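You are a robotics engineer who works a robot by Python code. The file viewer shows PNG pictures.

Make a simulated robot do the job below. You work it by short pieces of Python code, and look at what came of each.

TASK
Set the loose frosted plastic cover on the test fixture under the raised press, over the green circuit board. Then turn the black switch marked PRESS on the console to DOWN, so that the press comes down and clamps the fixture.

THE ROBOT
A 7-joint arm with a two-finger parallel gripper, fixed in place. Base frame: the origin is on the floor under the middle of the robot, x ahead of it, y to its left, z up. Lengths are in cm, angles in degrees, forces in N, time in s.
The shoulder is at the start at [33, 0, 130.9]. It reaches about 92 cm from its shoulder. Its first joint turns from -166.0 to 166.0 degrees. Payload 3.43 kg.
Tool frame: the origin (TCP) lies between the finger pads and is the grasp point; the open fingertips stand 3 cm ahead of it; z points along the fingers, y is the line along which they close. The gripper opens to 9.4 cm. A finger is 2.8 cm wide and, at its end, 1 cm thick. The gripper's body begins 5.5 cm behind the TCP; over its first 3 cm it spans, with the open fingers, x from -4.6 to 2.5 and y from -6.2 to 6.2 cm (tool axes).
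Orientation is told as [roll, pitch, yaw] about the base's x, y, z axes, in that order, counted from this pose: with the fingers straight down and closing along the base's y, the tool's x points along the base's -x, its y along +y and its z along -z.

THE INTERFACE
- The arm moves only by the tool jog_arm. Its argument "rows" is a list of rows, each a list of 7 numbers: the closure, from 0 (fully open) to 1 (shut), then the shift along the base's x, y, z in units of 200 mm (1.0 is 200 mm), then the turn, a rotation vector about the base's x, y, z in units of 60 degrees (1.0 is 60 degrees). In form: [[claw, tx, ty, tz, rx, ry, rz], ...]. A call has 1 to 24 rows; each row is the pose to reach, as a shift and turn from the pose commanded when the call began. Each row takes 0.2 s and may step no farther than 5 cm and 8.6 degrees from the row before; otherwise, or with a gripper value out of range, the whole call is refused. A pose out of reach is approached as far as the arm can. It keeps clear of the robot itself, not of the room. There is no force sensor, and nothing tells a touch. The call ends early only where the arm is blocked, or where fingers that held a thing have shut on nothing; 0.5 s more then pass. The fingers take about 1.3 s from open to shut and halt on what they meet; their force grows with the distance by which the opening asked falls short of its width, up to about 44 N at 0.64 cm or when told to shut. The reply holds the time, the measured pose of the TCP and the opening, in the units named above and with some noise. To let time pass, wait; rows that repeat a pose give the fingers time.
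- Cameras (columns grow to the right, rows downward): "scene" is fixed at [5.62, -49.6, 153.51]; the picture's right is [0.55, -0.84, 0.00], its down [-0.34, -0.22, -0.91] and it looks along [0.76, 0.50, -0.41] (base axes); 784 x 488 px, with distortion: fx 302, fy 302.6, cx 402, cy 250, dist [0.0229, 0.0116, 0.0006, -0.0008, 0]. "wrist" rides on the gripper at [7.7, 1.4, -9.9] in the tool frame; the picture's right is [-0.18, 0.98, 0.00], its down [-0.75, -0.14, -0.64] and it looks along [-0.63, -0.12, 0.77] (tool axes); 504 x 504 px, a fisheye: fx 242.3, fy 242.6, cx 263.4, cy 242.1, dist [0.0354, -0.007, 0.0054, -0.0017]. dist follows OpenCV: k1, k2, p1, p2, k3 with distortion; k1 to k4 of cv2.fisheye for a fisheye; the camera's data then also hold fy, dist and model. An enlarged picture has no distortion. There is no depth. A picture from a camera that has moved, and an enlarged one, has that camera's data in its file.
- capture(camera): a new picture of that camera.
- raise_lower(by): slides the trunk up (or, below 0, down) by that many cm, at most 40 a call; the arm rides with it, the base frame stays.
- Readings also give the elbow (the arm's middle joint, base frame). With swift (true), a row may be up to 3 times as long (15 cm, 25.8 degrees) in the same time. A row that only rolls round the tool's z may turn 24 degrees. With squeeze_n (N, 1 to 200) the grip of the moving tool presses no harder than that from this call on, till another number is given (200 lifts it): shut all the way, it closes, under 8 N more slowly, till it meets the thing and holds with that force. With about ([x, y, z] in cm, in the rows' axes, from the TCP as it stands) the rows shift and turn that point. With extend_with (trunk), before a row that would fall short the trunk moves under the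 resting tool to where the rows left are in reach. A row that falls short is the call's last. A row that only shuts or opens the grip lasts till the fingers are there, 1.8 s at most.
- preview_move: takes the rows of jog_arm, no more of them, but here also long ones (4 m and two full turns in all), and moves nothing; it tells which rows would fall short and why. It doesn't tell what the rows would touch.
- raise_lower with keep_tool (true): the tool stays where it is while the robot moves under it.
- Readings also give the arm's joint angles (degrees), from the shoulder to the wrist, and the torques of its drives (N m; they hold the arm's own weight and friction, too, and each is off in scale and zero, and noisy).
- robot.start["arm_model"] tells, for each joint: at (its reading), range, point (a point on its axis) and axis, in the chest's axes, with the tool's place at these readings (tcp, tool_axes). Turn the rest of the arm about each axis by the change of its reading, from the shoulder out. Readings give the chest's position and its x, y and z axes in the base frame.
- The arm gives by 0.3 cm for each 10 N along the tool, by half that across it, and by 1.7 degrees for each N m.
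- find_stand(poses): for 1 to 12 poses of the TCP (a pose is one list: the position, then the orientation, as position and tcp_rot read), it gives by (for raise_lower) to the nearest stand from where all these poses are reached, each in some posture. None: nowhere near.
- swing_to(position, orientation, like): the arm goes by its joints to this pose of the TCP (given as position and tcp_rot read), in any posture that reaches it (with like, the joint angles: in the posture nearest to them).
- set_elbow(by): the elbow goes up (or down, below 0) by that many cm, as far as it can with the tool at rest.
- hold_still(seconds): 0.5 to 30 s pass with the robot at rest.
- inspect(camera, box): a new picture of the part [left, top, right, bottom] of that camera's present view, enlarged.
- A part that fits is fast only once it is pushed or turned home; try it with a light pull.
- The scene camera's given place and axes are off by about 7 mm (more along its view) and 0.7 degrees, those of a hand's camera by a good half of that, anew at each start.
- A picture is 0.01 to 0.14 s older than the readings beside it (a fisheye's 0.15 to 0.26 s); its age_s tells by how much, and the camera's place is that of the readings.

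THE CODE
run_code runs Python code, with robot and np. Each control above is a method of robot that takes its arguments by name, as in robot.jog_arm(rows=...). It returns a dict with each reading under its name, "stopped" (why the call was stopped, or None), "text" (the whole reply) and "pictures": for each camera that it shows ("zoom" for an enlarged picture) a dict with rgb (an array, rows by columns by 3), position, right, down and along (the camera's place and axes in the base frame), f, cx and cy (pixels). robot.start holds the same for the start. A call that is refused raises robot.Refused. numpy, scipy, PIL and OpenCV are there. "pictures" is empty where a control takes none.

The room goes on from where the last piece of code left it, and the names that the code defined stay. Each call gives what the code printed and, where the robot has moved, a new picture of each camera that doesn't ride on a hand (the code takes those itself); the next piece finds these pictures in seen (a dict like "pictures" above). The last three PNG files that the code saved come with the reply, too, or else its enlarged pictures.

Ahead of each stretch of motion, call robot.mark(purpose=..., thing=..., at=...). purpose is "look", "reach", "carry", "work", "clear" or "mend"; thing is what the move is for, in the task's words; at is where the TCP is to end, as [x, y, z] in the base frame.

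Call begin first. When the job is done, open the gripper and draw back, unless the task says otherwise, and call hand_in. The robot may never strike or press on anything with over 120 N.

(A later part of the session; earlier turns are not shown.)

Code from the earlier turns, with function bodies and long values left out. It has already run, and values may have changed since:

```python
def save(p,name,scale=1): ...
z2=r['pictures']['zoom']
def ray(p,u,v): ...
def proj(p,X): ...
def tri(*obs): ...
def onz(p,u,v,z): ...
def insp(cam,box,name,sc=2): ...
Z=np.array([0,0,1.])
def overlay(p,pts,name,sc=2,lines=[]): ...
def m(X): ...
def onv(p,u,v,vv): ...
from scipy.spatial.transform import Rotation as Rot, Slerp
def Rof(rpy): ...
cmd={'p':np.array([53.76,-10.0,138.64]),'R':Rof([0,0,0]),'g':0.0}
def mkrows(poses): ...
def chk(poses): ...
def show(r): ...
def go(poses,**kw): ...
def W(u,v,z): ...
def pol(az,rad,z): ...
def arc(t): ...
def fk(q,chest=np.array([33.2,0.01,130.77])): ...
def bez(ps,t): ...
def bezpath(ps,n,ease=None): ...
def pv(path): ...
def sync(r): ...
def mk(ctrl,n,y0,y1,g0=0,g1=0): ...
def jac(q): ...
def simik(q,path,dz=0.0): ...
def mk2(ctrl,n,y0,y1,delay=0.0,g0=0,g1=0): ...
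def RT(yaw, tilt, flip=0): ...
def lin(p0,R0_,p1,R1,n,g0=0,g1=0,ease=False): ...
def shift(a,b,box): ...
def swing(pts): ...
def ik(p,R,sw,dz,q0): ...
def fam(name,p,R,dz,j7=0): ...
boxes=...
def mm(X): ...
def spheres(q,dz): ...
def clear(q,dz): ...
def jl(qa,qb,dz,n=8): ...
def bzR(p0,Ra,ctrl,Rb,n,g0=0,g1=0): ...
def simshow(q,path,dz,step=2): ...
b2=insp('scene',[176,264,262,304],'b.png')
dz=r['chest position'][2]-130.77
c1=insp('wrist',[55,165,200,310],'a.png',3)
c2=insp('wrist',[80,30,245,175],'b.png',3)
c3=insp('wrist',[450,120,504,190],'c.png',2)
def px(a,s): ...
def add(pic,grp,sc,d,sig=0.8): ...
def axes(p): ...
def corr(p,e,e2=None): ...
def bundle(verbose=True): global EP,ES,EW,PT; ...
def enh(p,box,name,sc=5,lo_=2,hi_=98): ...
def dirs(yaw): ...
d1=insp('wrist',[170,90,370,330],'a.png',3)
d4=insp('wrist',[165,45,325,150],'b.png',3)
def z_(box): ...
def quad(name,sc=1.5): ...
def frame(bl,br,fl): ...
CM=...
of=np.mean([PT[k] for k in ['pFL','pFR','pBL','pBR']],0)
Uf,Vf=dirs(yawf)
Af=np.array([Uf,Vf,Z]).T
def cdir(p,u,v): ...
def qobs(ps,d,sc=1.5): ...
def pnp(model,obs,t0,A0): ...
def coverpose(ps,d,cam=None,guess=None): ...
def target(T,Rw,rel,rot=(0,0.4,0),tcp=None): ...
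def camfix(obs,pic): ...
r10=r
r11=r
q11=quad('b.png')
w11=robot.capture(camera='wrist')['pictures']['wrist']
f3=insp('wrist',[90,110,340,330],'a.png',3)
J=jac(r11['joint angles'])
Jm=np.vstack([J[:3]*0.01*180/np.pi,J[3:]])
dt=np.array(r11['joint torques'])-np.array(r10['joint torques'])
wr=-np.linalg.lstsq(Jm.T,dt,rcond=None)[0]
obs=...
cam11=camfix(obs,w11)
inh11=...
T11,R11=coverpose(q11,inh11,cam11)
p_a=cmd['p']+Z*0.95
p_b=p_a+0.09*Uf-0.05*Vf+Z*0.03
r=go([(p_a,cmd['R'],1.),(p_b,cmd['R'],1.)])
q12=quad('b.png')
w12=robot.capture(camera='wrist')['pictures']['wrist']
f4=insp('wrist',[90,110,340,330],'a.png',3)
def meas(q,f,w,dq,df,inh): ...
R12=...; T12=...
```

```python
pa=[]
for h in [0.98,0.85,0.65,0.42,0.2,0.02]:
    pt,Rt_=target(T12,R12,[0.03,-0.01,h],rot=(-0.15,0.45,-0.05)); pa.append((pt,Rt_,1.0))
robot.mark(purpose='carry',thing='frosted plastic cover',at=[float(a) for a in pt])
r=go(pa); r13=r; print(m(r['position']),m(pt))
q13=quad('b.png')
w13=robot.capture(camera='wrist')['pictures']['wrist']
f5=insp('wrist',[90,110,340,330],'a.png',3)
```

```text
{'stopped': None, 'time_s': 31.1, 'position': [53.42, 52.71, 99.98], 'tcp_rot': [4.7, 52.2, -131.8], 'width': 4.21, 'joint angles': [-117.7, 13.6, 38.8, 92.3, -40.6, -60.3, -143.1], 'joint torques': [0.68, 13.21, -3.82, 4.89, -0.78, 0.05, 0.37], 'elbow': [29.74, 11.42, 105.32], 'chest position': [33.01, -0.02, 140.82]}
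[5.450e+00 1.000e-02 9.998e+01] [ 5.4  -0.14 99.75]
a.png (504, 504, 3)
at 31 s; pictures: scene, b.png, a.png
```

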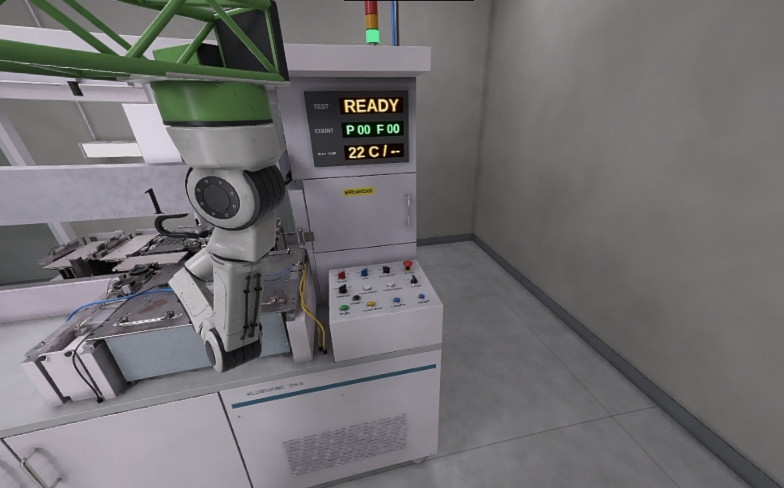

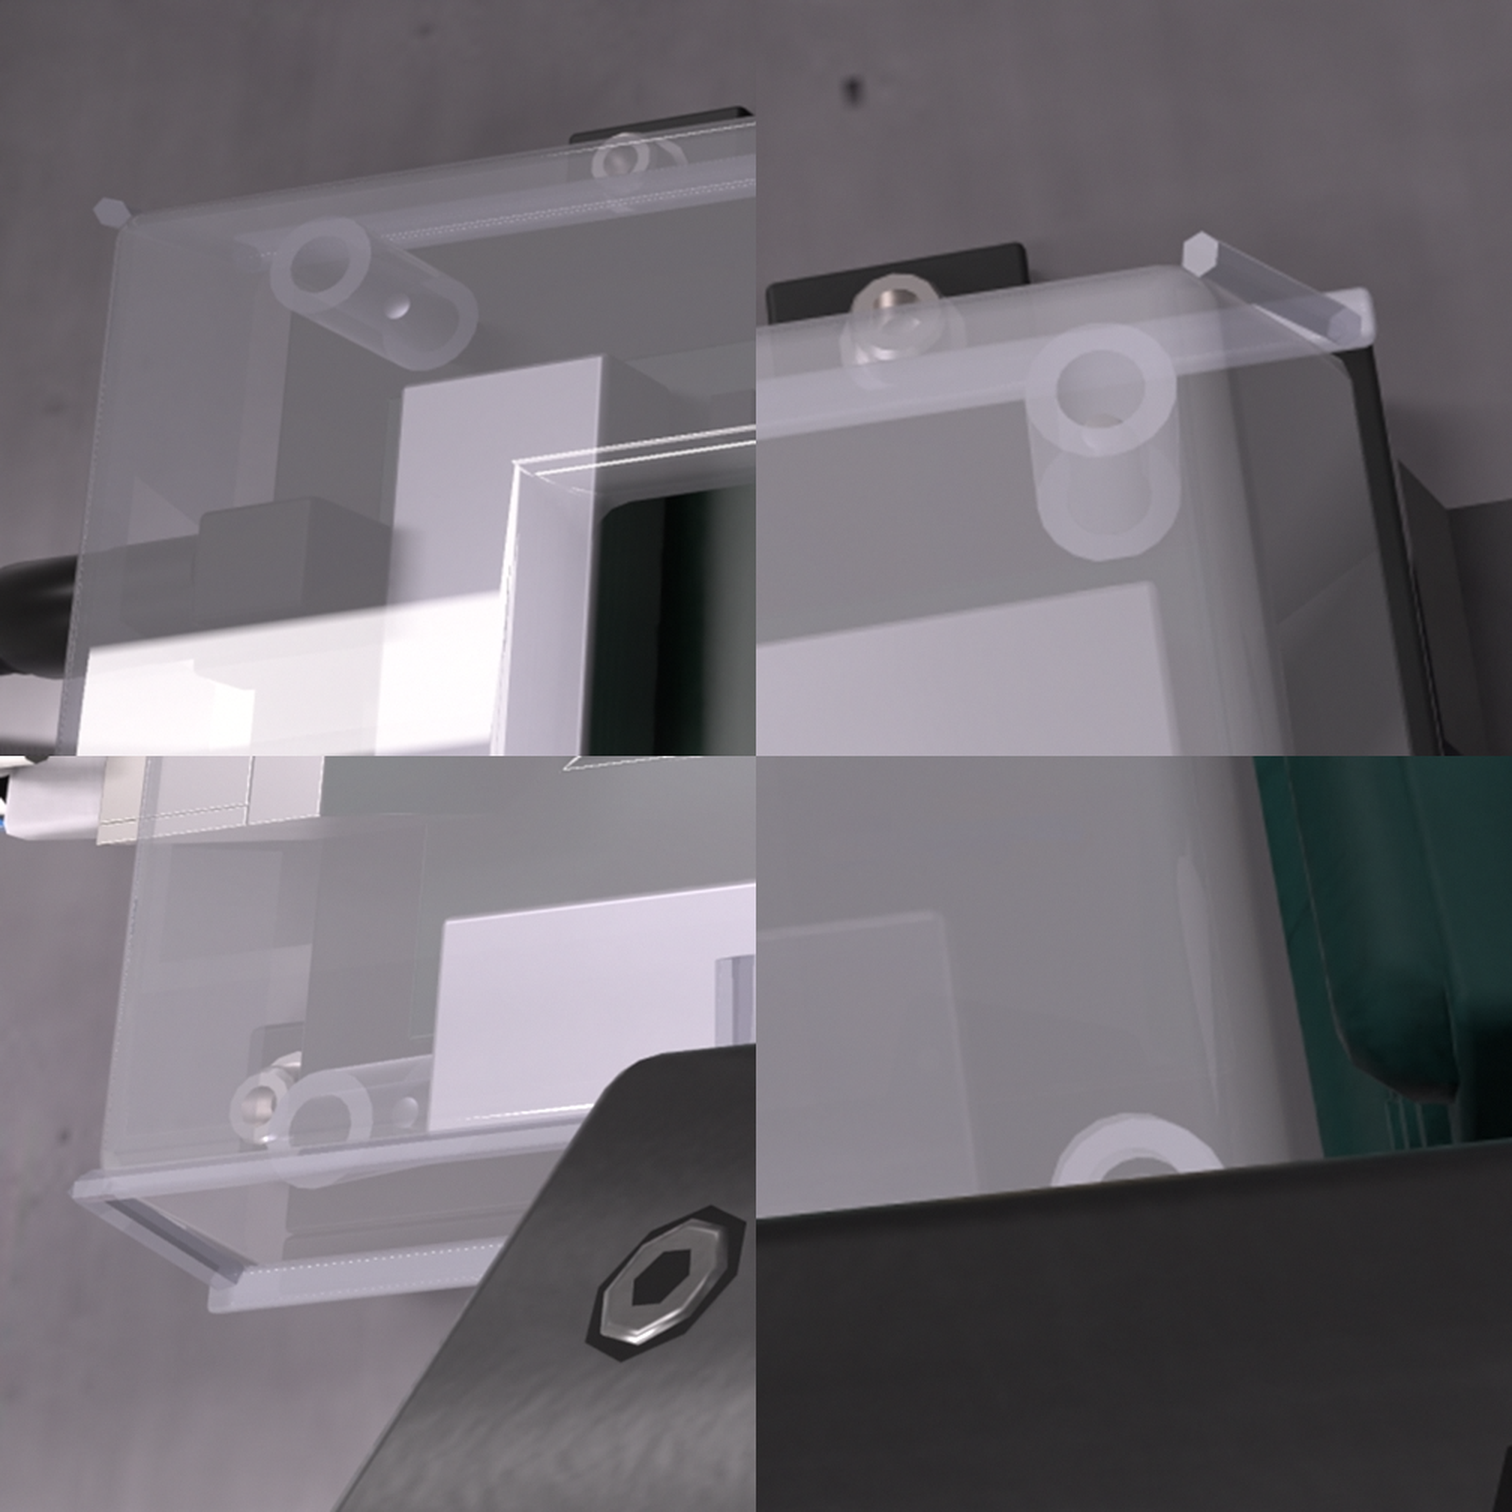

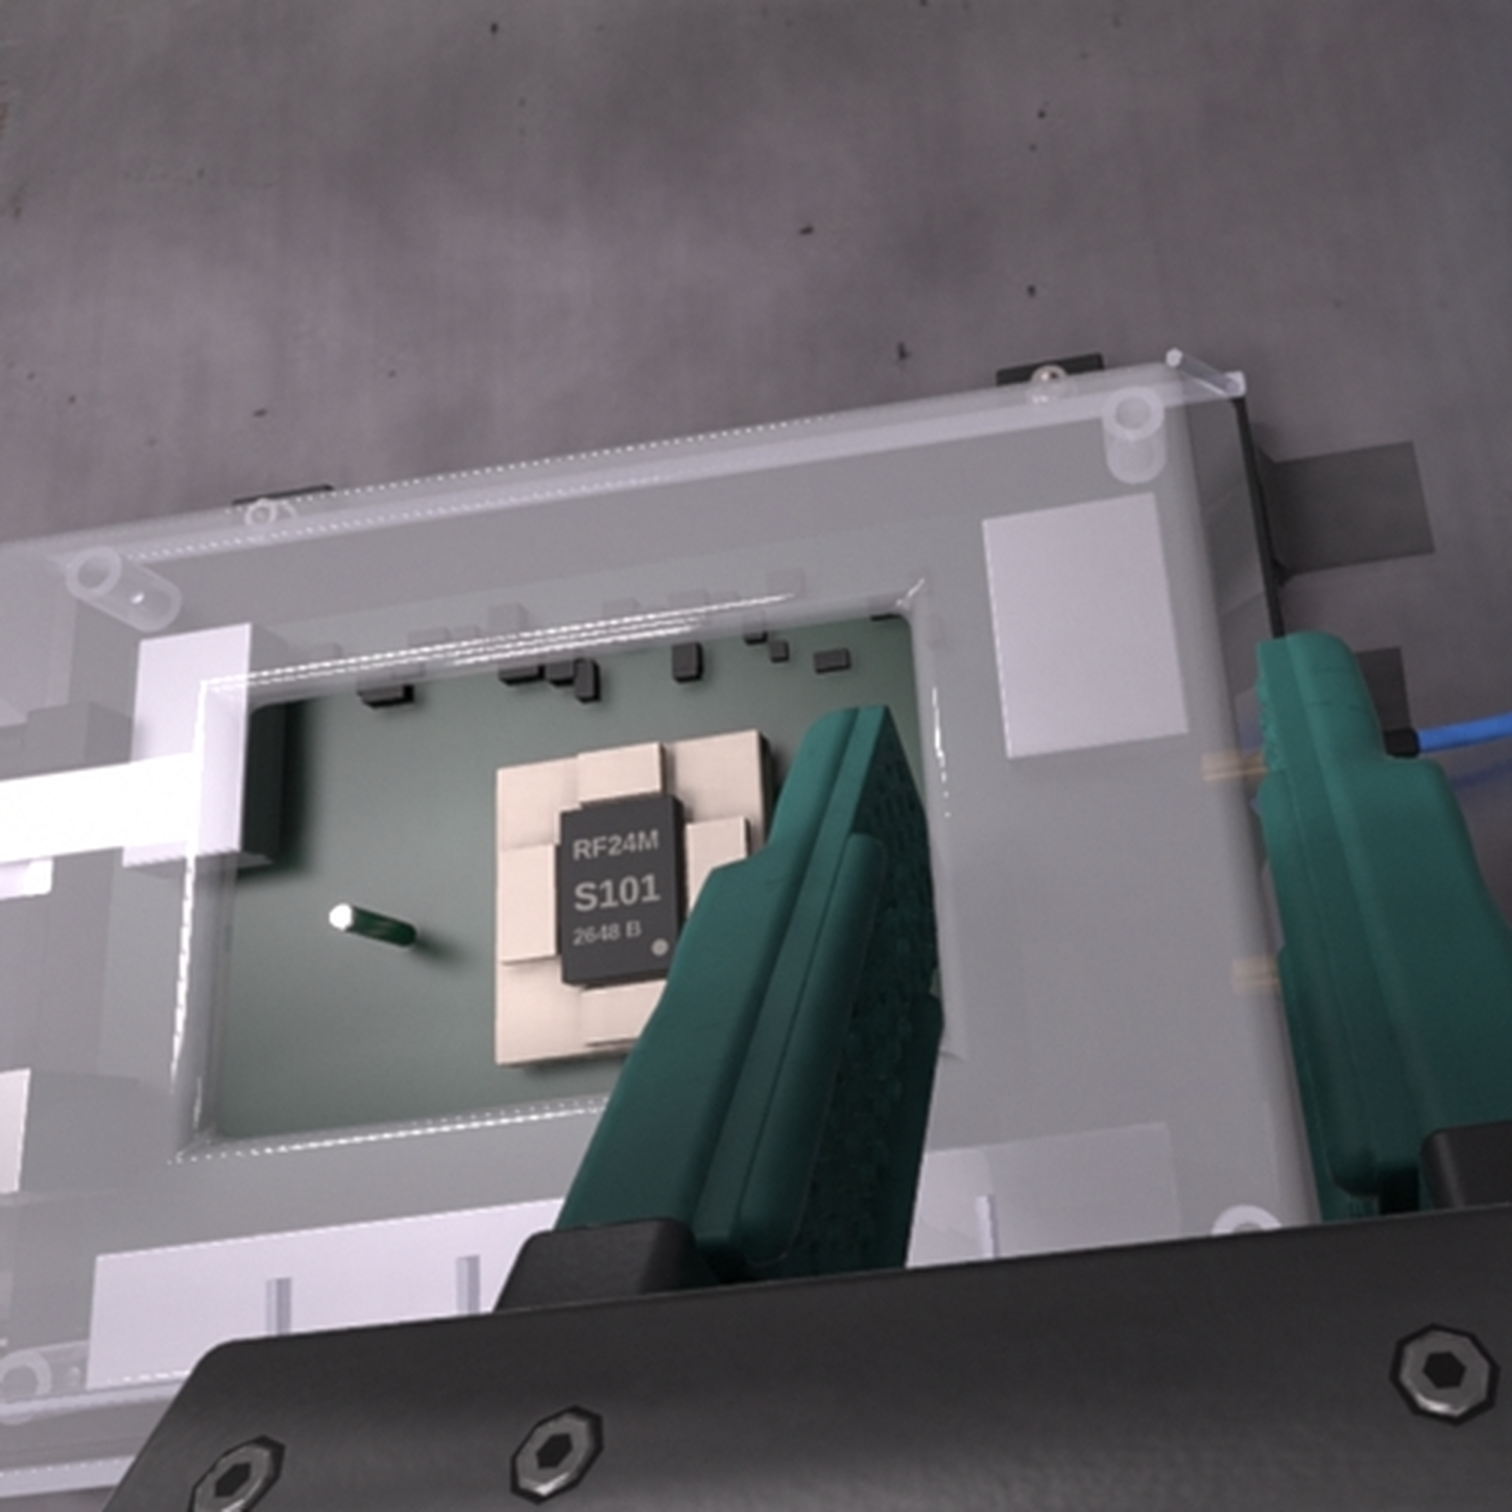

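```python
T13,R13=meas(q13,f5,w13,{'pBR':(1104,430),'pFL':(405,1110),'pBL':(397,305),'barBR':(941,911),'scrFL':(257,1106),'scrBR':(897,310),'scrBL':(620,160)},
 {'canBR':(1154,493),'canFL':(1009,758),'gL':(341,917),'sockBL':(497,770),'rjBR':(28,1070),'sockBR':(758,730),'chipdot':(660,947)},
 {'BLt':(109,212),'BRt':(1200,254),'sBRt':(1101,389),'sBRb':(1108,495),'FLt':(86,1191),'sFLt':(319,1127),'sBLt':(320,264),'sBLb':(430,321)})
J=jac(r13['joint angles']);Jm=np.vstack([J[:3]*0.01*180/np.pi,J[3:]]);dt=np.array(r13['joint torques'])-np.array(r10['joint torques'])
wr=-np.linalg.lstsq(Jm.T,dt,rcond=None)[0];print('F',(Af.T@wr[:3]).round(1),'M',(Af.T@wr[3:]).round(2))
# base top height from its edges
C2=corr(c2,EW,EP[5]);D4=corr(d4,EW,EP[6]);B2=corr(b2,ES);D1=corr(d1,EW,EP[6]);C1=corr(c1,EW,EP[5])
print('baseBL',m(tri((C2,*px((457,754),3)),(D4,*px((9,466),3)))[0]))
print('baseFR',m(tri((B2,*px((1251,590),2)),(D1,*px((1166,201),3)))[0]))
print('baseFL',m(tri((B2,*px((97,735),2)),(C1,*px((454,157),3)))[0]))
# the PRESS knob
C3=corr(c3,EW,EP[5]);Z2=corr(z2,ES)
zk=PT['Pmark'][2]
ks=[onz(C3,*px(a,2),zk) for a in [(663,395),(711,424),(556,596),(510,567)]];print([m(k) for k in ks]);Kc=np.mean(ks,0);d=(ks[0]+ks[1]-ks[2]-ks[3]);print(m(Kc),np.degrees(np.arctan2(d[1],d[0])))
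for zz in [92,92.3,92.6]: print(zz,'ring',m(onz(C3,*px((438,578),2),zz)),'DOWN',m(onz(C3,*px((278,433),2),zz)),'UP',m(onz(C3,*px((584,382),2),zz)),'resetring',m(onz(C3,*px((797,880),2),zz)))
for zz in [92.8,93.1,93.4]: print(zz,'blade foot',m(onz(C3,*px((392,622),2),zz)))
```

```text
{'pBR': 0.027, 'pFL': 0.034, 'pBL': 0.022, 'barBR': 0.033, 'scrFL': 0.013, 'scrBR': 0.02, 'scrBL': 0.008, 'canBR': 0.012, 'canFL': 0.042, 'gL': 0.019, 'sockBL': 0.014, 'rjBR': 0.031, 'sockBR': 0.014, 'chipdot': 0.015}
cam corr [-0.07 -0.12  0.02] [ 0.38 -0.13 -0.18]
cover rel fixture [0.01 0.   0.36] rot [ 0.05  1.12 -0.1 ] [0.008 0.01  0.01  0.009 0.014 0.05  0.014 0.036]
sBR [-0.01  0.   -0.65] [ 0.02 -0.01  0.39]
sFL [-0.01  0.02 -0.35] [0.03 0.03 0.72]
sBL [-0.05  0.01 -0.34] [ 0.07 -0.07  0.78]
F [-0.2  2.3  5.4] M [-0.4  -0.18 -0.09]
baseBL [-10.69   9.41  96.16]
baseFR [ 8.43 -5.17 96.1 ]
baseFL [-11.05  -4.65  96.18]
[array([42.47, -9.03, 94.86]), array([43.  , -9.56, 94.86]), array([ 40.76, -11.62,  94.86]), array([ 40.24, -11.09,  94.86])]
[ 41.62 -10.33  94.86] -0.6585431775636372
92 ring [ 42.31 -10.23  92.  ] DOWN [40.37 -7.4  92.  ] UP [44.78 -7.5  92.  ] resetring [ 46.55 -15.98  92.  ]
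92.3 ring [ 42.   -10.32  92.3 ] DOWN [40.07 -7.51 92.3 ] UP [44.44 -7.61 92.3 ] resetring [ 46.19 -16.01  92.3 ]
92.6 ring [ 41.68 -10.41  92.6 ] DOWN [39.79 -7.63 92.6 ] UP [44.1  -7.74 92.6 ] resetring [ 45.84 -16.04  92.6 ]
92.8 blade foot [ 40.75 -11.03  92.8 ]
93.1 blade foot [ 40.44 -11.11  93.1 ]
93.4 blade foot [ 40.13 -11.19  93.4 ]
at 31 s; pictures: none, as the robot has not moved
```

```python
robot.mark(purpose='clear',thing='frosted plastic cover',at=[float(a) for a in cmd['p']+Z*3-Vf*2])
r=go([(cmd['p'],cmd['R'],0.43)]); r14=r; print(m(r['position']))
q14=quad('b.png')
w14=robot.capture(camera='wrist')['pictures']['wrist']
f6=insp('wrist',[90,110,340,330],'a.png',3)
```

```text
{'stopped': None, 'time_s': 31.9, 'position': [53.18, 52.72, 99.78], 'tcp_rot': [4.9, 52.2, -131.5], 'width': 5.3, 'joint angles': [-117.8, 13.4, 38.7, 92.1, -40.8, -60.3, -142.8], 'joint torques': [1.21, 14.99, -2.83, 7.32, -1.51, 0.54, 0.14], 'elbow': [29.8, 11.6, 105.38], 'chest position': [33.0, -0.02, 140.81]}
[ 5.27 -0.15 99.78]
a.png (504, 504, 3)
at 32 s; pictures: scene, b.png, a.png
```

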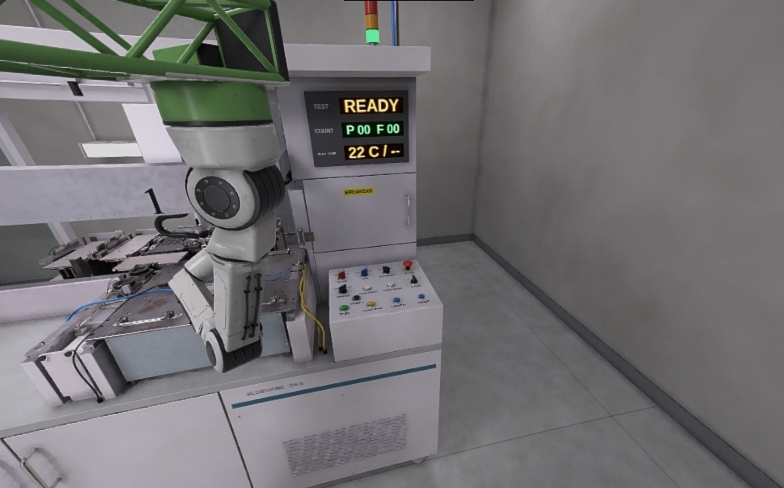

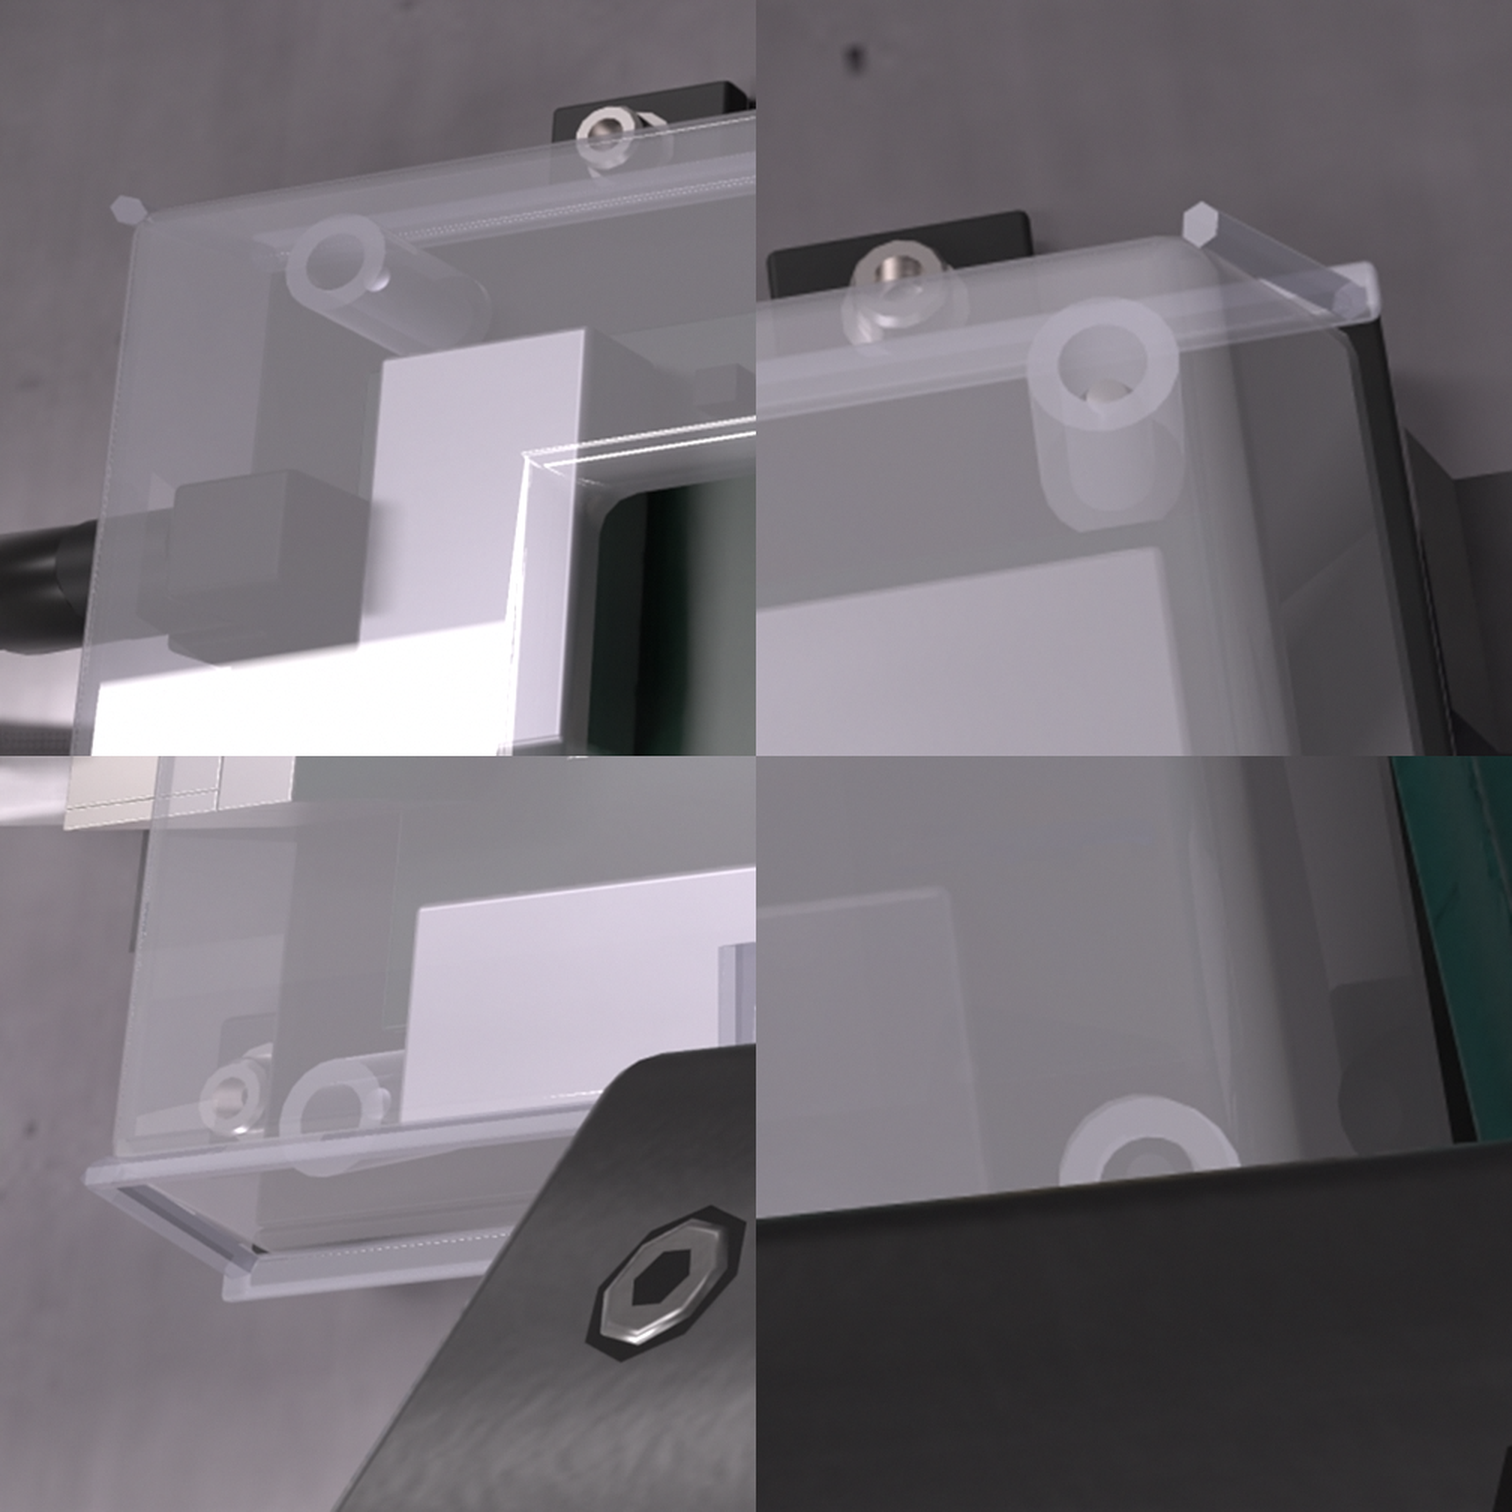

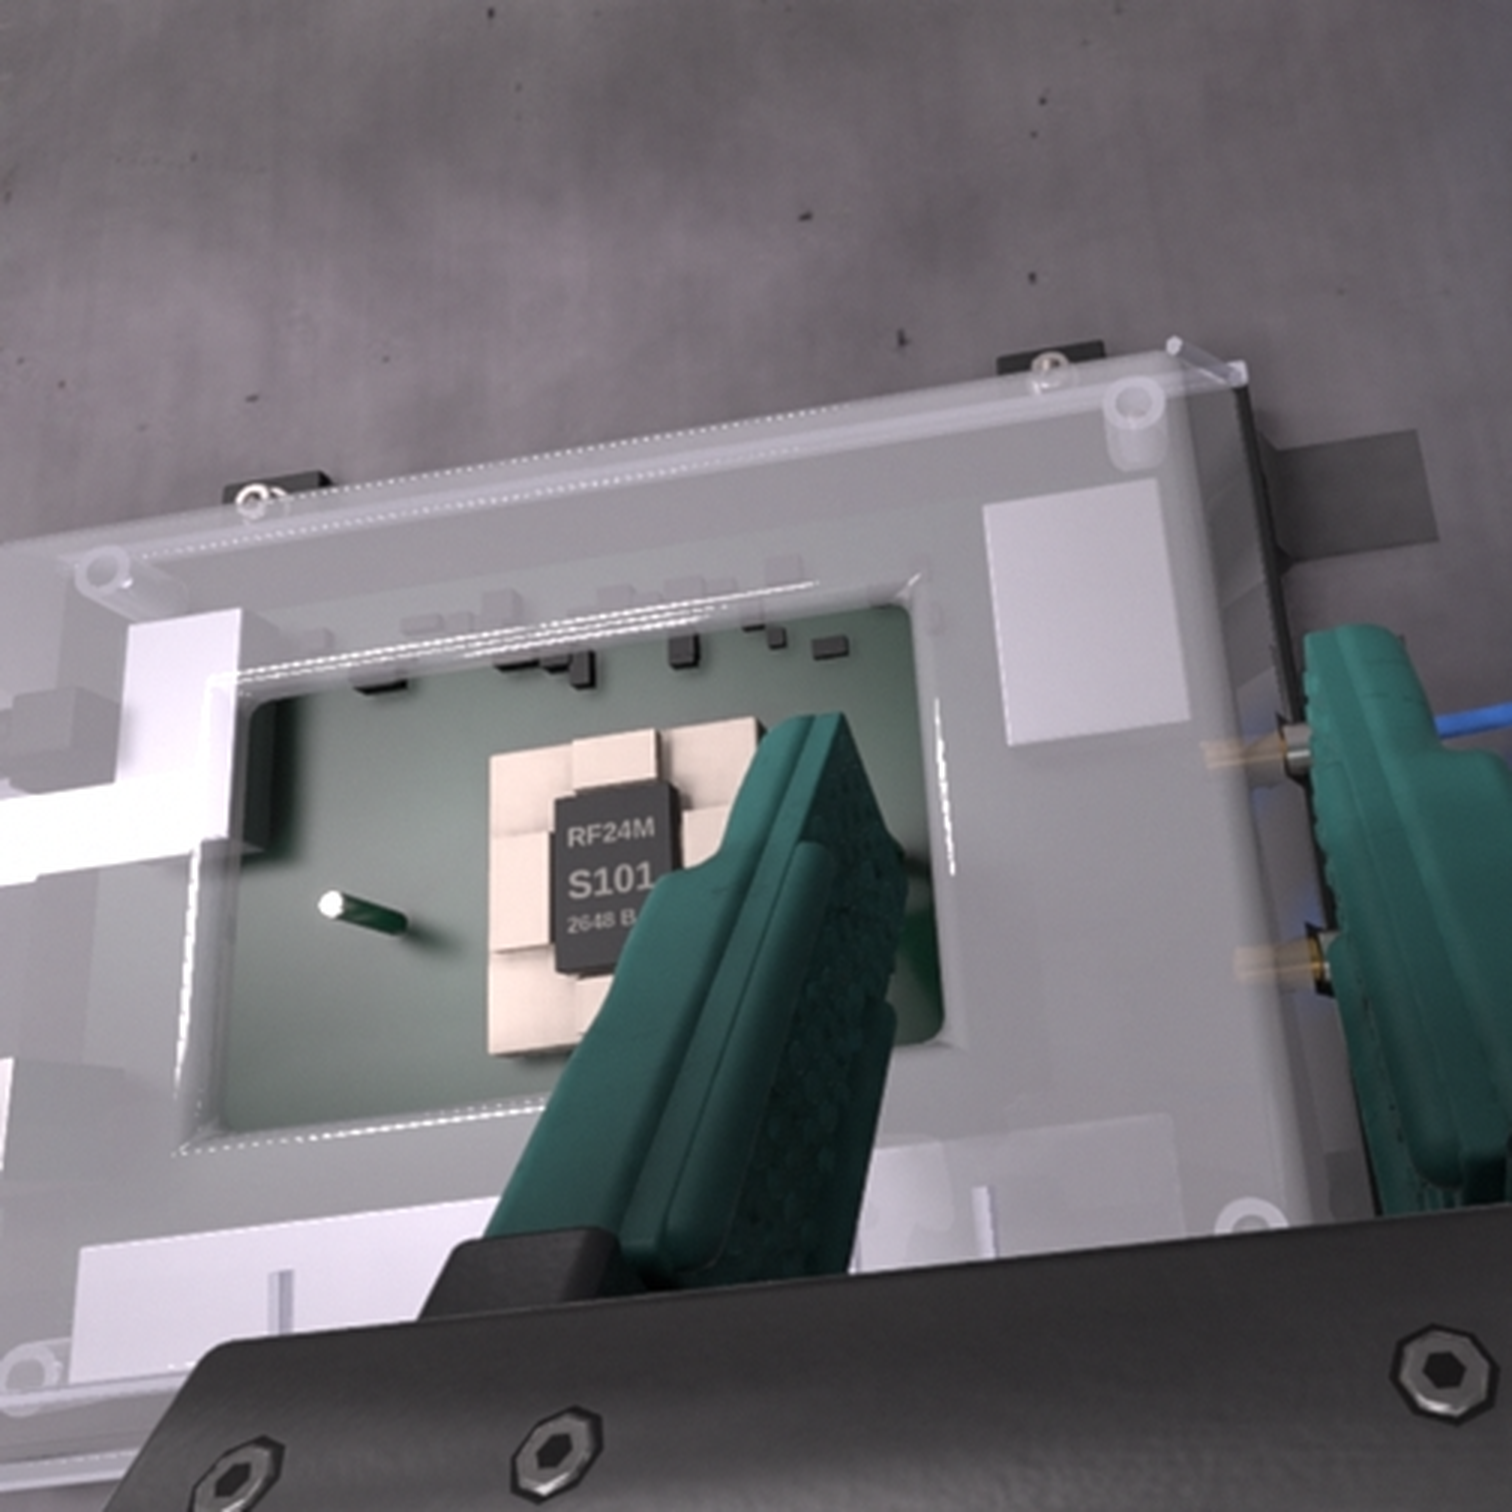

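```python
T14,R14=meas(q14,f6,w14,{'pBR':(1108,397),'pFL':(379,1101),'pBL':(377,278),'barBR':(947,887),'scrFL':(227,1099),'scrBR':(899,278),'scrBL':(605,135)},
 {'canBR':(1157,479),'canFL':(1009,746),'gL':(331,905),'sockBL':(489,757),'sockBR':(756,716)},
 {'BLt':(126,210),'BRt':(1200,224),'sBRt':(1103,363),'FLt':(98,1178),'sFLt':(330,1115),'sBLt':(335,261)})
boxes['bracket']=([23,-20,80],[31,13,101]); boxes['cover']=([-11,-5,80],[8.7,9.3,98.3]); boxes['knobs']=([40,-2,80],[70,5.5,97]); boxes['console']=([37,-27,80],[73,8,93.1])
K=W(41.66,-10.35,96.05); Kh=K+Z*4.0
N=29
X,f=bezpath([cmd['p'],cmd['p']+Z*6-Vf*4,W(12,-10,108),W(36,-11,111),Kh+Z*6,Kh],N,ease=lambda f:0.45*f+0.55*(0.5-0.5*np.cos(np.pi*f)))
# split the start orientation into lean * roll
zt=cmd['R'].apply([0,0,1.]);ax=np.cross(Z,zt);lean=Rot.from_rotvec(ax/np.linalg.norm(ax)*np.arccos(zt[2]));y0=(lean.inv()*cmd['R']).as_rotvec(degrees=True)[2]%360;print(y0)
ts=np.r_[0.3,np.ones(N-1)].cumsum();ts/=ts[-1]
pS=[(x,Rot.from_rotvec(lean.as_rotvec()*(1-t))*Rot.from_euler('z',y0*(1-t),degrees=True),0.43+(0.70-0.43)*np.clip((t-.2)/.6,0,1)) for x,t in zip(X,ts)]
print(chk(pS));simshow(r14['joint angles'],pS,dz,2)
print(pv(pS[:15]))
```

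```text
{'pBR': 0.03, 'pFL': 0.033, 'pBL': 0.019, 'barBR': 0.031, 'scrFL': 0.022, 'scrBR': 0.019, 'scrBL': 0.003, 'canBR': 0.014, 'canFL': 0.043, 'gL': 0.025, 'sockBL': 0.038, 'sockBR': 0.006}
cam corr [-0.1  -0.09 -0.04] [ 0.32 -0.22 -0.16]
cover rel fixture [0.08 0.07 0.11] rot [-0.8   1.13  0.8 ] [0.006 0.007 0.001 0.024 0.033 0.019]
sBR [-0.03  0.19 -0.99] [-0.    0.2   0.05]
sFL [ 0.15 -0.04 -0.51] [ 0.19 -0.01  0.56]
sBL [-0.07 -0.05 -0.67] [ 0.05 -0.12  0.44]
226.21268010814745
[(0.78, 2.5), (0.93, 8.2), (1.07, 8.2), (1.21, 8.2), (1.34, 8.2), (1.47, 8.2), (1.58, 8.2), (1.69, 8.2), (1.79, 8.2), (1.87, 8.2), (1.94, 8.2), (1.99, 8.2), (2.03, 8.2), (2.06, 8.2), (2.06, 8.2), (2.06, 8.2), (2.03, 8.2), (1.99, 8.2), (1.94, 8.2), (1.87, 8.2), (1.79, 8.2), (1.69, 8.2), (1.58, 8.2), (1.47, 8.2), (1.34, 8.2), (1.21, 8.2), (1.07, 8.2), (0.93, 8.2), (0.78, 8.2)]
     [-120.   14.   40.   96.  -38.  -65. -136.] T [  6.  -1. 101.] E [ 16. -47. 105.] W [  4. -17. 114.] sw 13 (np.float64(0.2), 'fing', 'plate')
     [-122.   14.   43.  102.  -35.  -72. -125.] T [  6.  -3. 103.] E [ 16. -47. 106.] W [  5. -17. 117.] sw 14 (np.float64(0.8), 'fing', 'plate')
     [-124.   15.   46.  107.  -32.  -80. -114.] T [  8.  -4. 104.] E [ 16. -47. 106.] W [  7. -18. 119.] sw 15 (np.float64(1.5), 'hand', 'press')
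     [-126.   15.   51.  113.  -30.  -86. -103.] T [ 11.  -6. 106.] E [ 16. -47. 106.] W [ 10. -18. 121.] sw 16 (np.float64(2.1), 'fore', 'hood')
     [-126.   16.   56.  118.  -27.  -93.  -94.] T [ 14.  -7. 106.] E [ 15. -47. 106.] W [ 13. -19. 123.] sw 17 (np.float64(1.0), 'fore', 'hood')
     [-125.   18.   61.  122.  -26.  -98.  -86.] T [ 18.  -8. 107.] E [ 14. -46. 106.] W [ 17. -19. 125.] sw 21 (np.float64(0.1), 'fore', 'hood')
     [-121.   23.   66.  124.  -26. -103.  -80.] T [ 22.  -9. 108.] E [ 13. -45. 107.] W [ 21. -18. 126.] sw 25 (np.float64(-0.5), 'fore', 'hood')
     [-115.   28.   69.  124.  -27. -106.  -75.] T [ 26.  -9. 108.] E [ 11. -42. 109.] W [ 25. -18. 127.] sw 31 (np.float64(-1.2), 'fore', 'hood')
     [-108.   33.   71.  122.  -30. -109.  -70.] T [ 30. -10. 108.] E [ 10. -39. 110.] W [ 29. -17. 127.] sw 37 (np.float64(0.2), 'fore', 'hood')
     [-100.   38.   73.  119.  -33. -110.  -63.] T [ 33. -10. 107.] E [ 10. -35. 112.] W [ 33. -16. 127.] sw 42 (np.float64(2.1), 'fing', 'bracket')
     [ -93.   42.   74.  115.  -37. -109.  -55.] T [ 37. -10. 106.] E [ 11. -32. 114.] W [ 36. -15. 126.] sw 46 (np.float64(1.7), 'fing', 'bracket')
     [ -88.   45.   76.  109.  -41. -107.  -44.] T [ 39. -10. 105.] E [ 12. -30. 115.] W [ 39. -14. 125.] sw 50 (np.float64(2.4), 'fing', 'bracket')
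     [ -85.   47.   79.  104.  -45. -104.  -31.] T [ 41. -10. 103.] E [ 13. -28. 116.] W [ 41. -12. 123.] sw 54 (np.float64(3.9), 'fing', 'bracket')
     [ -83.   49.   82.   98.  -49. -101.  -16.] T [ 42. -10. 101.] E [ 13. -27. 117.] W [ 42. -11. 121.] sw 57 (np.float64(4.2), 'fing', 'console')
every row is in reach
at 32 s; pictures: scene
```

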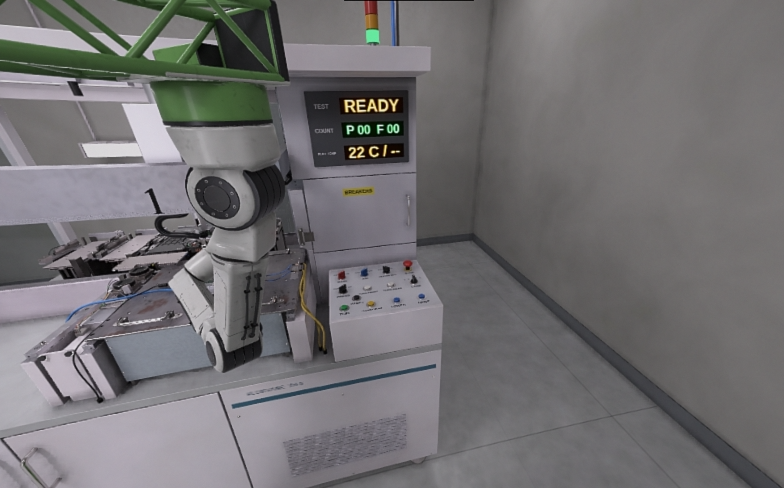

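```python
N=31
X,f=bezpath([cmd['p'],cmd['p']+Z*5.5-Vf*3,W(6,-17,105),W(26,-22,110),W(40,-14,110),Kh+Z*6,Kh],N,ease=lambda f:0.6*f+0.4*(0.5-0.5*np.cos(np.pi*f)))
ts=np.r_[0,0,0.5,np.ones(N-4),0.7].cumsum();ts/=ts[-1]
tl=np.clip((ts-0.06)/0.94,0,1)
pS=[(x,Rot.from_rotvec(lean.as_rotvec()*(1-l))*Rot.from_euler('z',y0*(1-t),degrees=True),0.43+(0.70-0.43)*np.clip((t-.5)/.4,0,1)) for x,t,l in zip(X,ts,tl)]
print(np.max(chk(pS),0));simshow(r14['joint angles'],pS,dz,1)
print(pv(pS[:16]))
```

```text
[2.03 8.3 ]
     [-119.   13.   38.   94.  -40.  -62. -143.] T [  5.  -1. 101.] E [ 17. -47. 105.] W [  4. -17. 113.] sw 12 (np.float64(-0.6), 'fing', 'cover')
     [-120.   12.   38.   97.  -40.  -64. -143.] T [  5.  -2. 101.] E [ 18. -47. 105.] W [  4. -18. 114.] sw 11 (np.float64(0.1), 'fing', 'cover')
     [-121.   10.   38.  100.  -39.  -66. -139.] T [  6.  -3. 102.] E [ 18. -47. 105.] W [  4. -19. 115.] sw 10 (np.float64(1.1), 'fing', 'cover')
     [-124.    9.   39.  103.  -39.  -68. -130.] T [  6.  -4. 103.] E [ 19. -48. 105.] W [  5. -20. 115.] sw 9 (np.float64(1.7), 'fing', 'plate')
     [-125.    7.   39.  106.  -38.  -72. -123.] T [  6.  -5. 103.] E [ 20. -48. 104.] W [  5. -21. 116.] sw 8 (np.float64(1.7), 'fing', 'plate')
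     [-127.    6.   40.  109.  -36.  -76. -116.] T [  7.  -6. 104.] E [ 21. -49. 104.] W [  6. -22. 117.] sw 7 (np.float64(1.7), 'fing', 'plate')
     [-128.    5.   40.  113.  -34.  -80. -109.] T [  8.  -8. 104.] E [ 21. -49. 104.] W [  7. -23. 118.] sw 5 (np.float64(1.8), 'fing', 'plate')
     [-129.    3.   41.  117.  -32.  -84. -102.] T [  9.  -9. 105.] E [ 22. -49. 104.] W [  8. -23. 119.] sw 4 (np.float64(1.9), 'fing', 'plate')
     [-129.    1.   41.  120.  -30.  -88.  -94.] T [ 10. -10. 105.] E [ 24. -49. 104.] W [  9. -24. 120.] sw 2 (np.float64(2.0), 'fing', 'plate')
     [-129.   -0.   41.  124.  -27.  -92.  -87.] T [ 12. -11. 106.] E [ 25. -49. 104.] W [ 11. -25. 121.] sw 1 (np.float64(2.2), 'fing', 'plate')
     [-129.   -2.   42.  127.  -25.  -95.  -80.] T [ 13. -12. 106.] E [ 26. -50. 104.] W [ 12. -25. 122.] sw -1 (np.float64(2.5), 'fing', 'plate')
     [-127.   -4.   42.  130.  -22.  -98.  -73.] T [ 15. -13. 106.] E [ 27. -50. 104.] W [ 14. -26. 123.] sw -2 (np.float64(2.8), 'fing', 'plate')
     [-126.   -5.   42.  133.  -20. -101.  -66.] T [ 17. -14. 107.] E [ 28. -50. 104.] W [ 16. -26. 124.] sw -3 (np.float64(3.1), 'fing', 'plate')
     [-124.   -6.   43.  135.  -17. -104.  -60.] T [ 18. -15. 107.] E [ 28. -50. 104.] W [ 18. -26. 124.] sw -4 (np.float64(3.4), 'fing', 'bracket')
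     [-121.   -6.   44.  137.  -14. -107.  -55.] T [ 20. -15. 107.] E [ 29. -50. 104.] W [ 20. -26. 125.] sw -4 (np.float64(2.4), 'fing', 'bracket')
     [-119.   -5.   46.  139.  -11. -109.  -50.] T [ 22. -15. 108.] E [ 29. -50. 104.] W [ 22. -25. 125.] sw -4 (np.float64(1.8), 'fing', 'bracket')
     [-116.   -4.   48.  139.   -9. -112.  -46.] T [ 24. -16. 108.] E [ 28. -50. 104.] W [ 24. -25. 126.] sw -3 (np.float64(1.5), 'fing', 'bracket')
     [-113.   -2.   50.  139.   -8. -114.  -44.] T [ 26. -16. 108.] E [ 27. -49. 104.] W [ 26. -24. 126.] sw 0 (np.float64(1.8), 'fing', 'bracket')
     [-110.    2.   53.  138.   -8. -117.  -42.] T [ 28. -16. 108.] E [ 25. -48. 104.] W [ 28. -24. 127.] sw 3 (np.float64(2.1), 'fing', 'bracket')
     [-107.    6.   56.  137.   -9. -119.  -42.] T [ 30. -15. 108.] E [ 23. -46. 104.] W [ 30. -23. 127.] sw 8 (np.float64(2.4), 'fing', 'bracket')
     [-102.   11.   57.  134.  -11. -120.  -42.] T [ 32. -15. 108.] E [ 21. -44. 105.] W [ 32. -22. 127.] sw 13 (np.float64(2.5), 'fing', 'bracket')
     [ -97.   16.   58.  131.  -14. -121.  -41.] T [ 34. -15. 108.] E [ 20. -42. 106.] W [ 34. -21. 127.] sw 17 (np.float64(2.6), 'fing', 'bracket')
     [ -93.   20.   58.  128.  -17. -121.  -39.] T [ 36. -14. 107.] E [ 19. -40. 107.] W [ 35. -19. 127.] sw 21 (np.float64(2.5), 'fing', 'bracket')
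     [ -89.   23.   59.  124.  -20. -121.  -36.] T [ 37. -13. 107.] E [ 18. -38. 107.] W [ 37. -18. 127.] sw 24 (np.float64(2.5), 'fing', 'bracket')
     [ -86.   26.   59.  120.  -22. -120.  -32.] T [ 39. -13. 106.] E [ 18. -36. 108.] W [ 38. -17. 126.] sw 27 (np.float64(2.7), 'fing', 'bracket')
     [ -83.   29.   60.  116.  -25. -119.  -27.] T [ 40. -12. 105.] E [ 18. -35. 109.] W [ 40. -15. 126.] sw 30 (np.float64(3.1), 'fing', 'bracket')
     [ -82.   31.   60.  111.  -27. -117.  -21.] T [ 41. -11. 104.] E [ 18. -34. 110.] W [ 40. -14. 125.] sw 32 (np.float64(3.6), 'fing', 'bracket')
     [ -81.   33.   62.  108.  -29. -116.  -15.] T [ 41. -11. 103.] E [ 18. -33. 111.] W [ 41. -13. 124.] sw 34 (np.float64(4.1), 'fing', 'bracket')
     [ -80.   34.   63.  104.  -32. -114.   -8.] T [ 42. -11. 102.] E [ 17. -32. 111.] W [ 41. -12. 123.] sw 36 (np.float64(4.7), 'fing', 'bracket')
     [ -80.   35.   65.  101.  -34. -112.   -1.] T [ 42. -10. 101.] E [ 17. -31. 111.] W [ 42. -11. 122.] sw 38 (np.float64(4.4), 'fing', 'knobs')
     [ -80.   36.   66.   99.  -35. -111.    5.] T [ 42. -10. 100.] E [ 17. -31. 112.] W [ 42. -10. 121.] sw 40 (np.float64(3.6), 'fing', 'console')
every row is in reach
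at 32 s; pictures: scene
```

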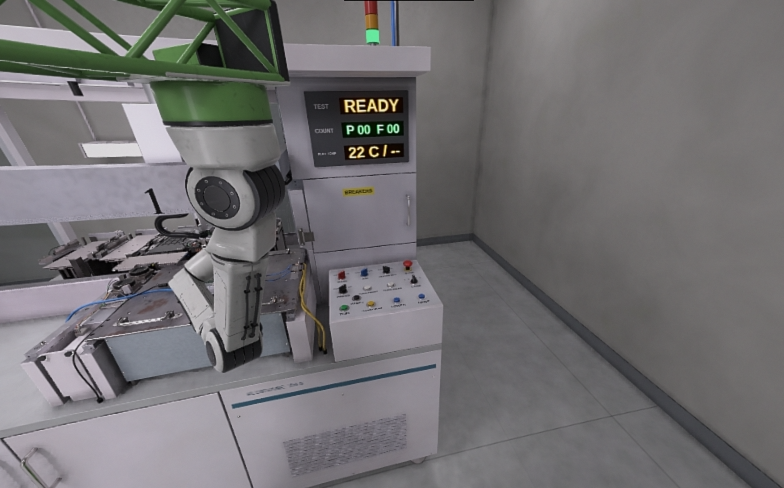

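```python
rows=mkrows(pS[1:22:2]); print(pv(pS[1:24:2]))
robot.mark(purpose='clear',thing='frosted plastic cover',at=[float(a) for a in pS[11][0]])
r=go(pS[:12]); r15=r; print(m(r['position']))
w15=robot.capture(camera='wrist')['pictures']['wrist']; save(w15,'w.png',2)
print(pv(pS[12:])); simshow(r15['joint angles'],pS[12:],dz,2)
pp=np.array([proj(w15,of+a*Uf*10+b*Vf*7.5) for a in(-1,1) for b in(-1,1)]);print(pp)
g1=insp('wrist',[float(max(0,pp[:,0].min())),float(pp[:,1].min()),float(pp[:,0].max()),float(pp[:,1].max())],'a.png',3)
```

```text
every row is in reach
{'stopped': None, 'time_s': 34.9, 'position': [51.35, 36.94, 106.4], 'tcp_rot': [-35.7, 10.4, 146.8], 'width': 5.3, 'joint angles': [-122.8, -2.7, 38.2, 129.5, -22.5, -97.9, -74.2], 'joint torques': [1.7, 7.72, -1.18, 6.09, -1.32, 0.46, 0.24], 'elbow': [34.53, 2.22, 103.94], 'chest position': [33.01, -0.03, 140.81]}
[ 14.76 -12.89 106.4 ]
every row is in reach
     [-120.   -5.   39.  135.  -17. -104.  -61.] T [ 18. -15. 107.] E [ 28. -50. 104.] W [ 18. -26. 124.] sw -3 (np.float64(3.4), 'fing', 'bracket')
     [-115.   -5.   42.  139.  -12. -109.  -51.] T [ 22. -15. 108.] E [ 28. -50. 104.] W [ 22. -25. 125.] sw -3 (np.float64(1.8), 'fing', 'bracket')
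     [-109.   -2.   47.  139.   -8. -114.  -44.] T [ 26. -16. 108.] E [ 27. -49. 104.] W [ 26. -24. 126.] sw 0 (np.float64(1.8), 'fing', 'bracket')
     [-103.    5.   52.  137.   -8. -119.  -41.] T [ 30. -15. 108.] E [ 24. -47. 104.] W [ 30. -23. 127.] sw 7 (np.float64(2.4), 'fing', 'bracket')
     [ -95.   14.   55.  131.  -13. -122.  -39.] T [ 34. -15. 108.] E [ 20. -43. 105.] W [ 34. -21. 127.] sw 16 (np.float64(2.6), 'fing', 'bracket')
     [ -88.   22.   56.  124.  -18. -122.  -34.] T [ 37. -13. 107.] E [ 19. -38. 107.] W [ 37. -18. 127.] sw 23 (np.float64(2.5), 'fing', 'bracket')
     [ -82.   27.   58.  116.  -23. -120.  -25.] T [ 40. -12. 105.] E [ 18. -35. 109.] W [ 40. -15. 126.] sw 28 (np.float64(3.1), 'fing', 'bracket')
     [ -80.   31.   60.  108.  -28. -116.  -13.] T [ 41. -11. 103.] E [ 18. -33. 110.] W [ 41. -13. 124.] sw 33 (np.float64(4.1), 'fing', 'bracket')
     [ -79.   34.   63.  101.  -32. -113.    1.] T [ 42. -10. 101.] E [ 18. -32. 111.] W [ 42. -11. 122.] sw 37 (np.float64(4.4), 'fing', 'knobs')
[[251.14812964 316.61014087]
 [190.82203467 272.63075366]
 [261.07074059 211.83274215]
 [178.68419448 174.57774998]]
a.png (504, 504, 3)
at 35 s; pictures: scene, w.png, a.png
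```

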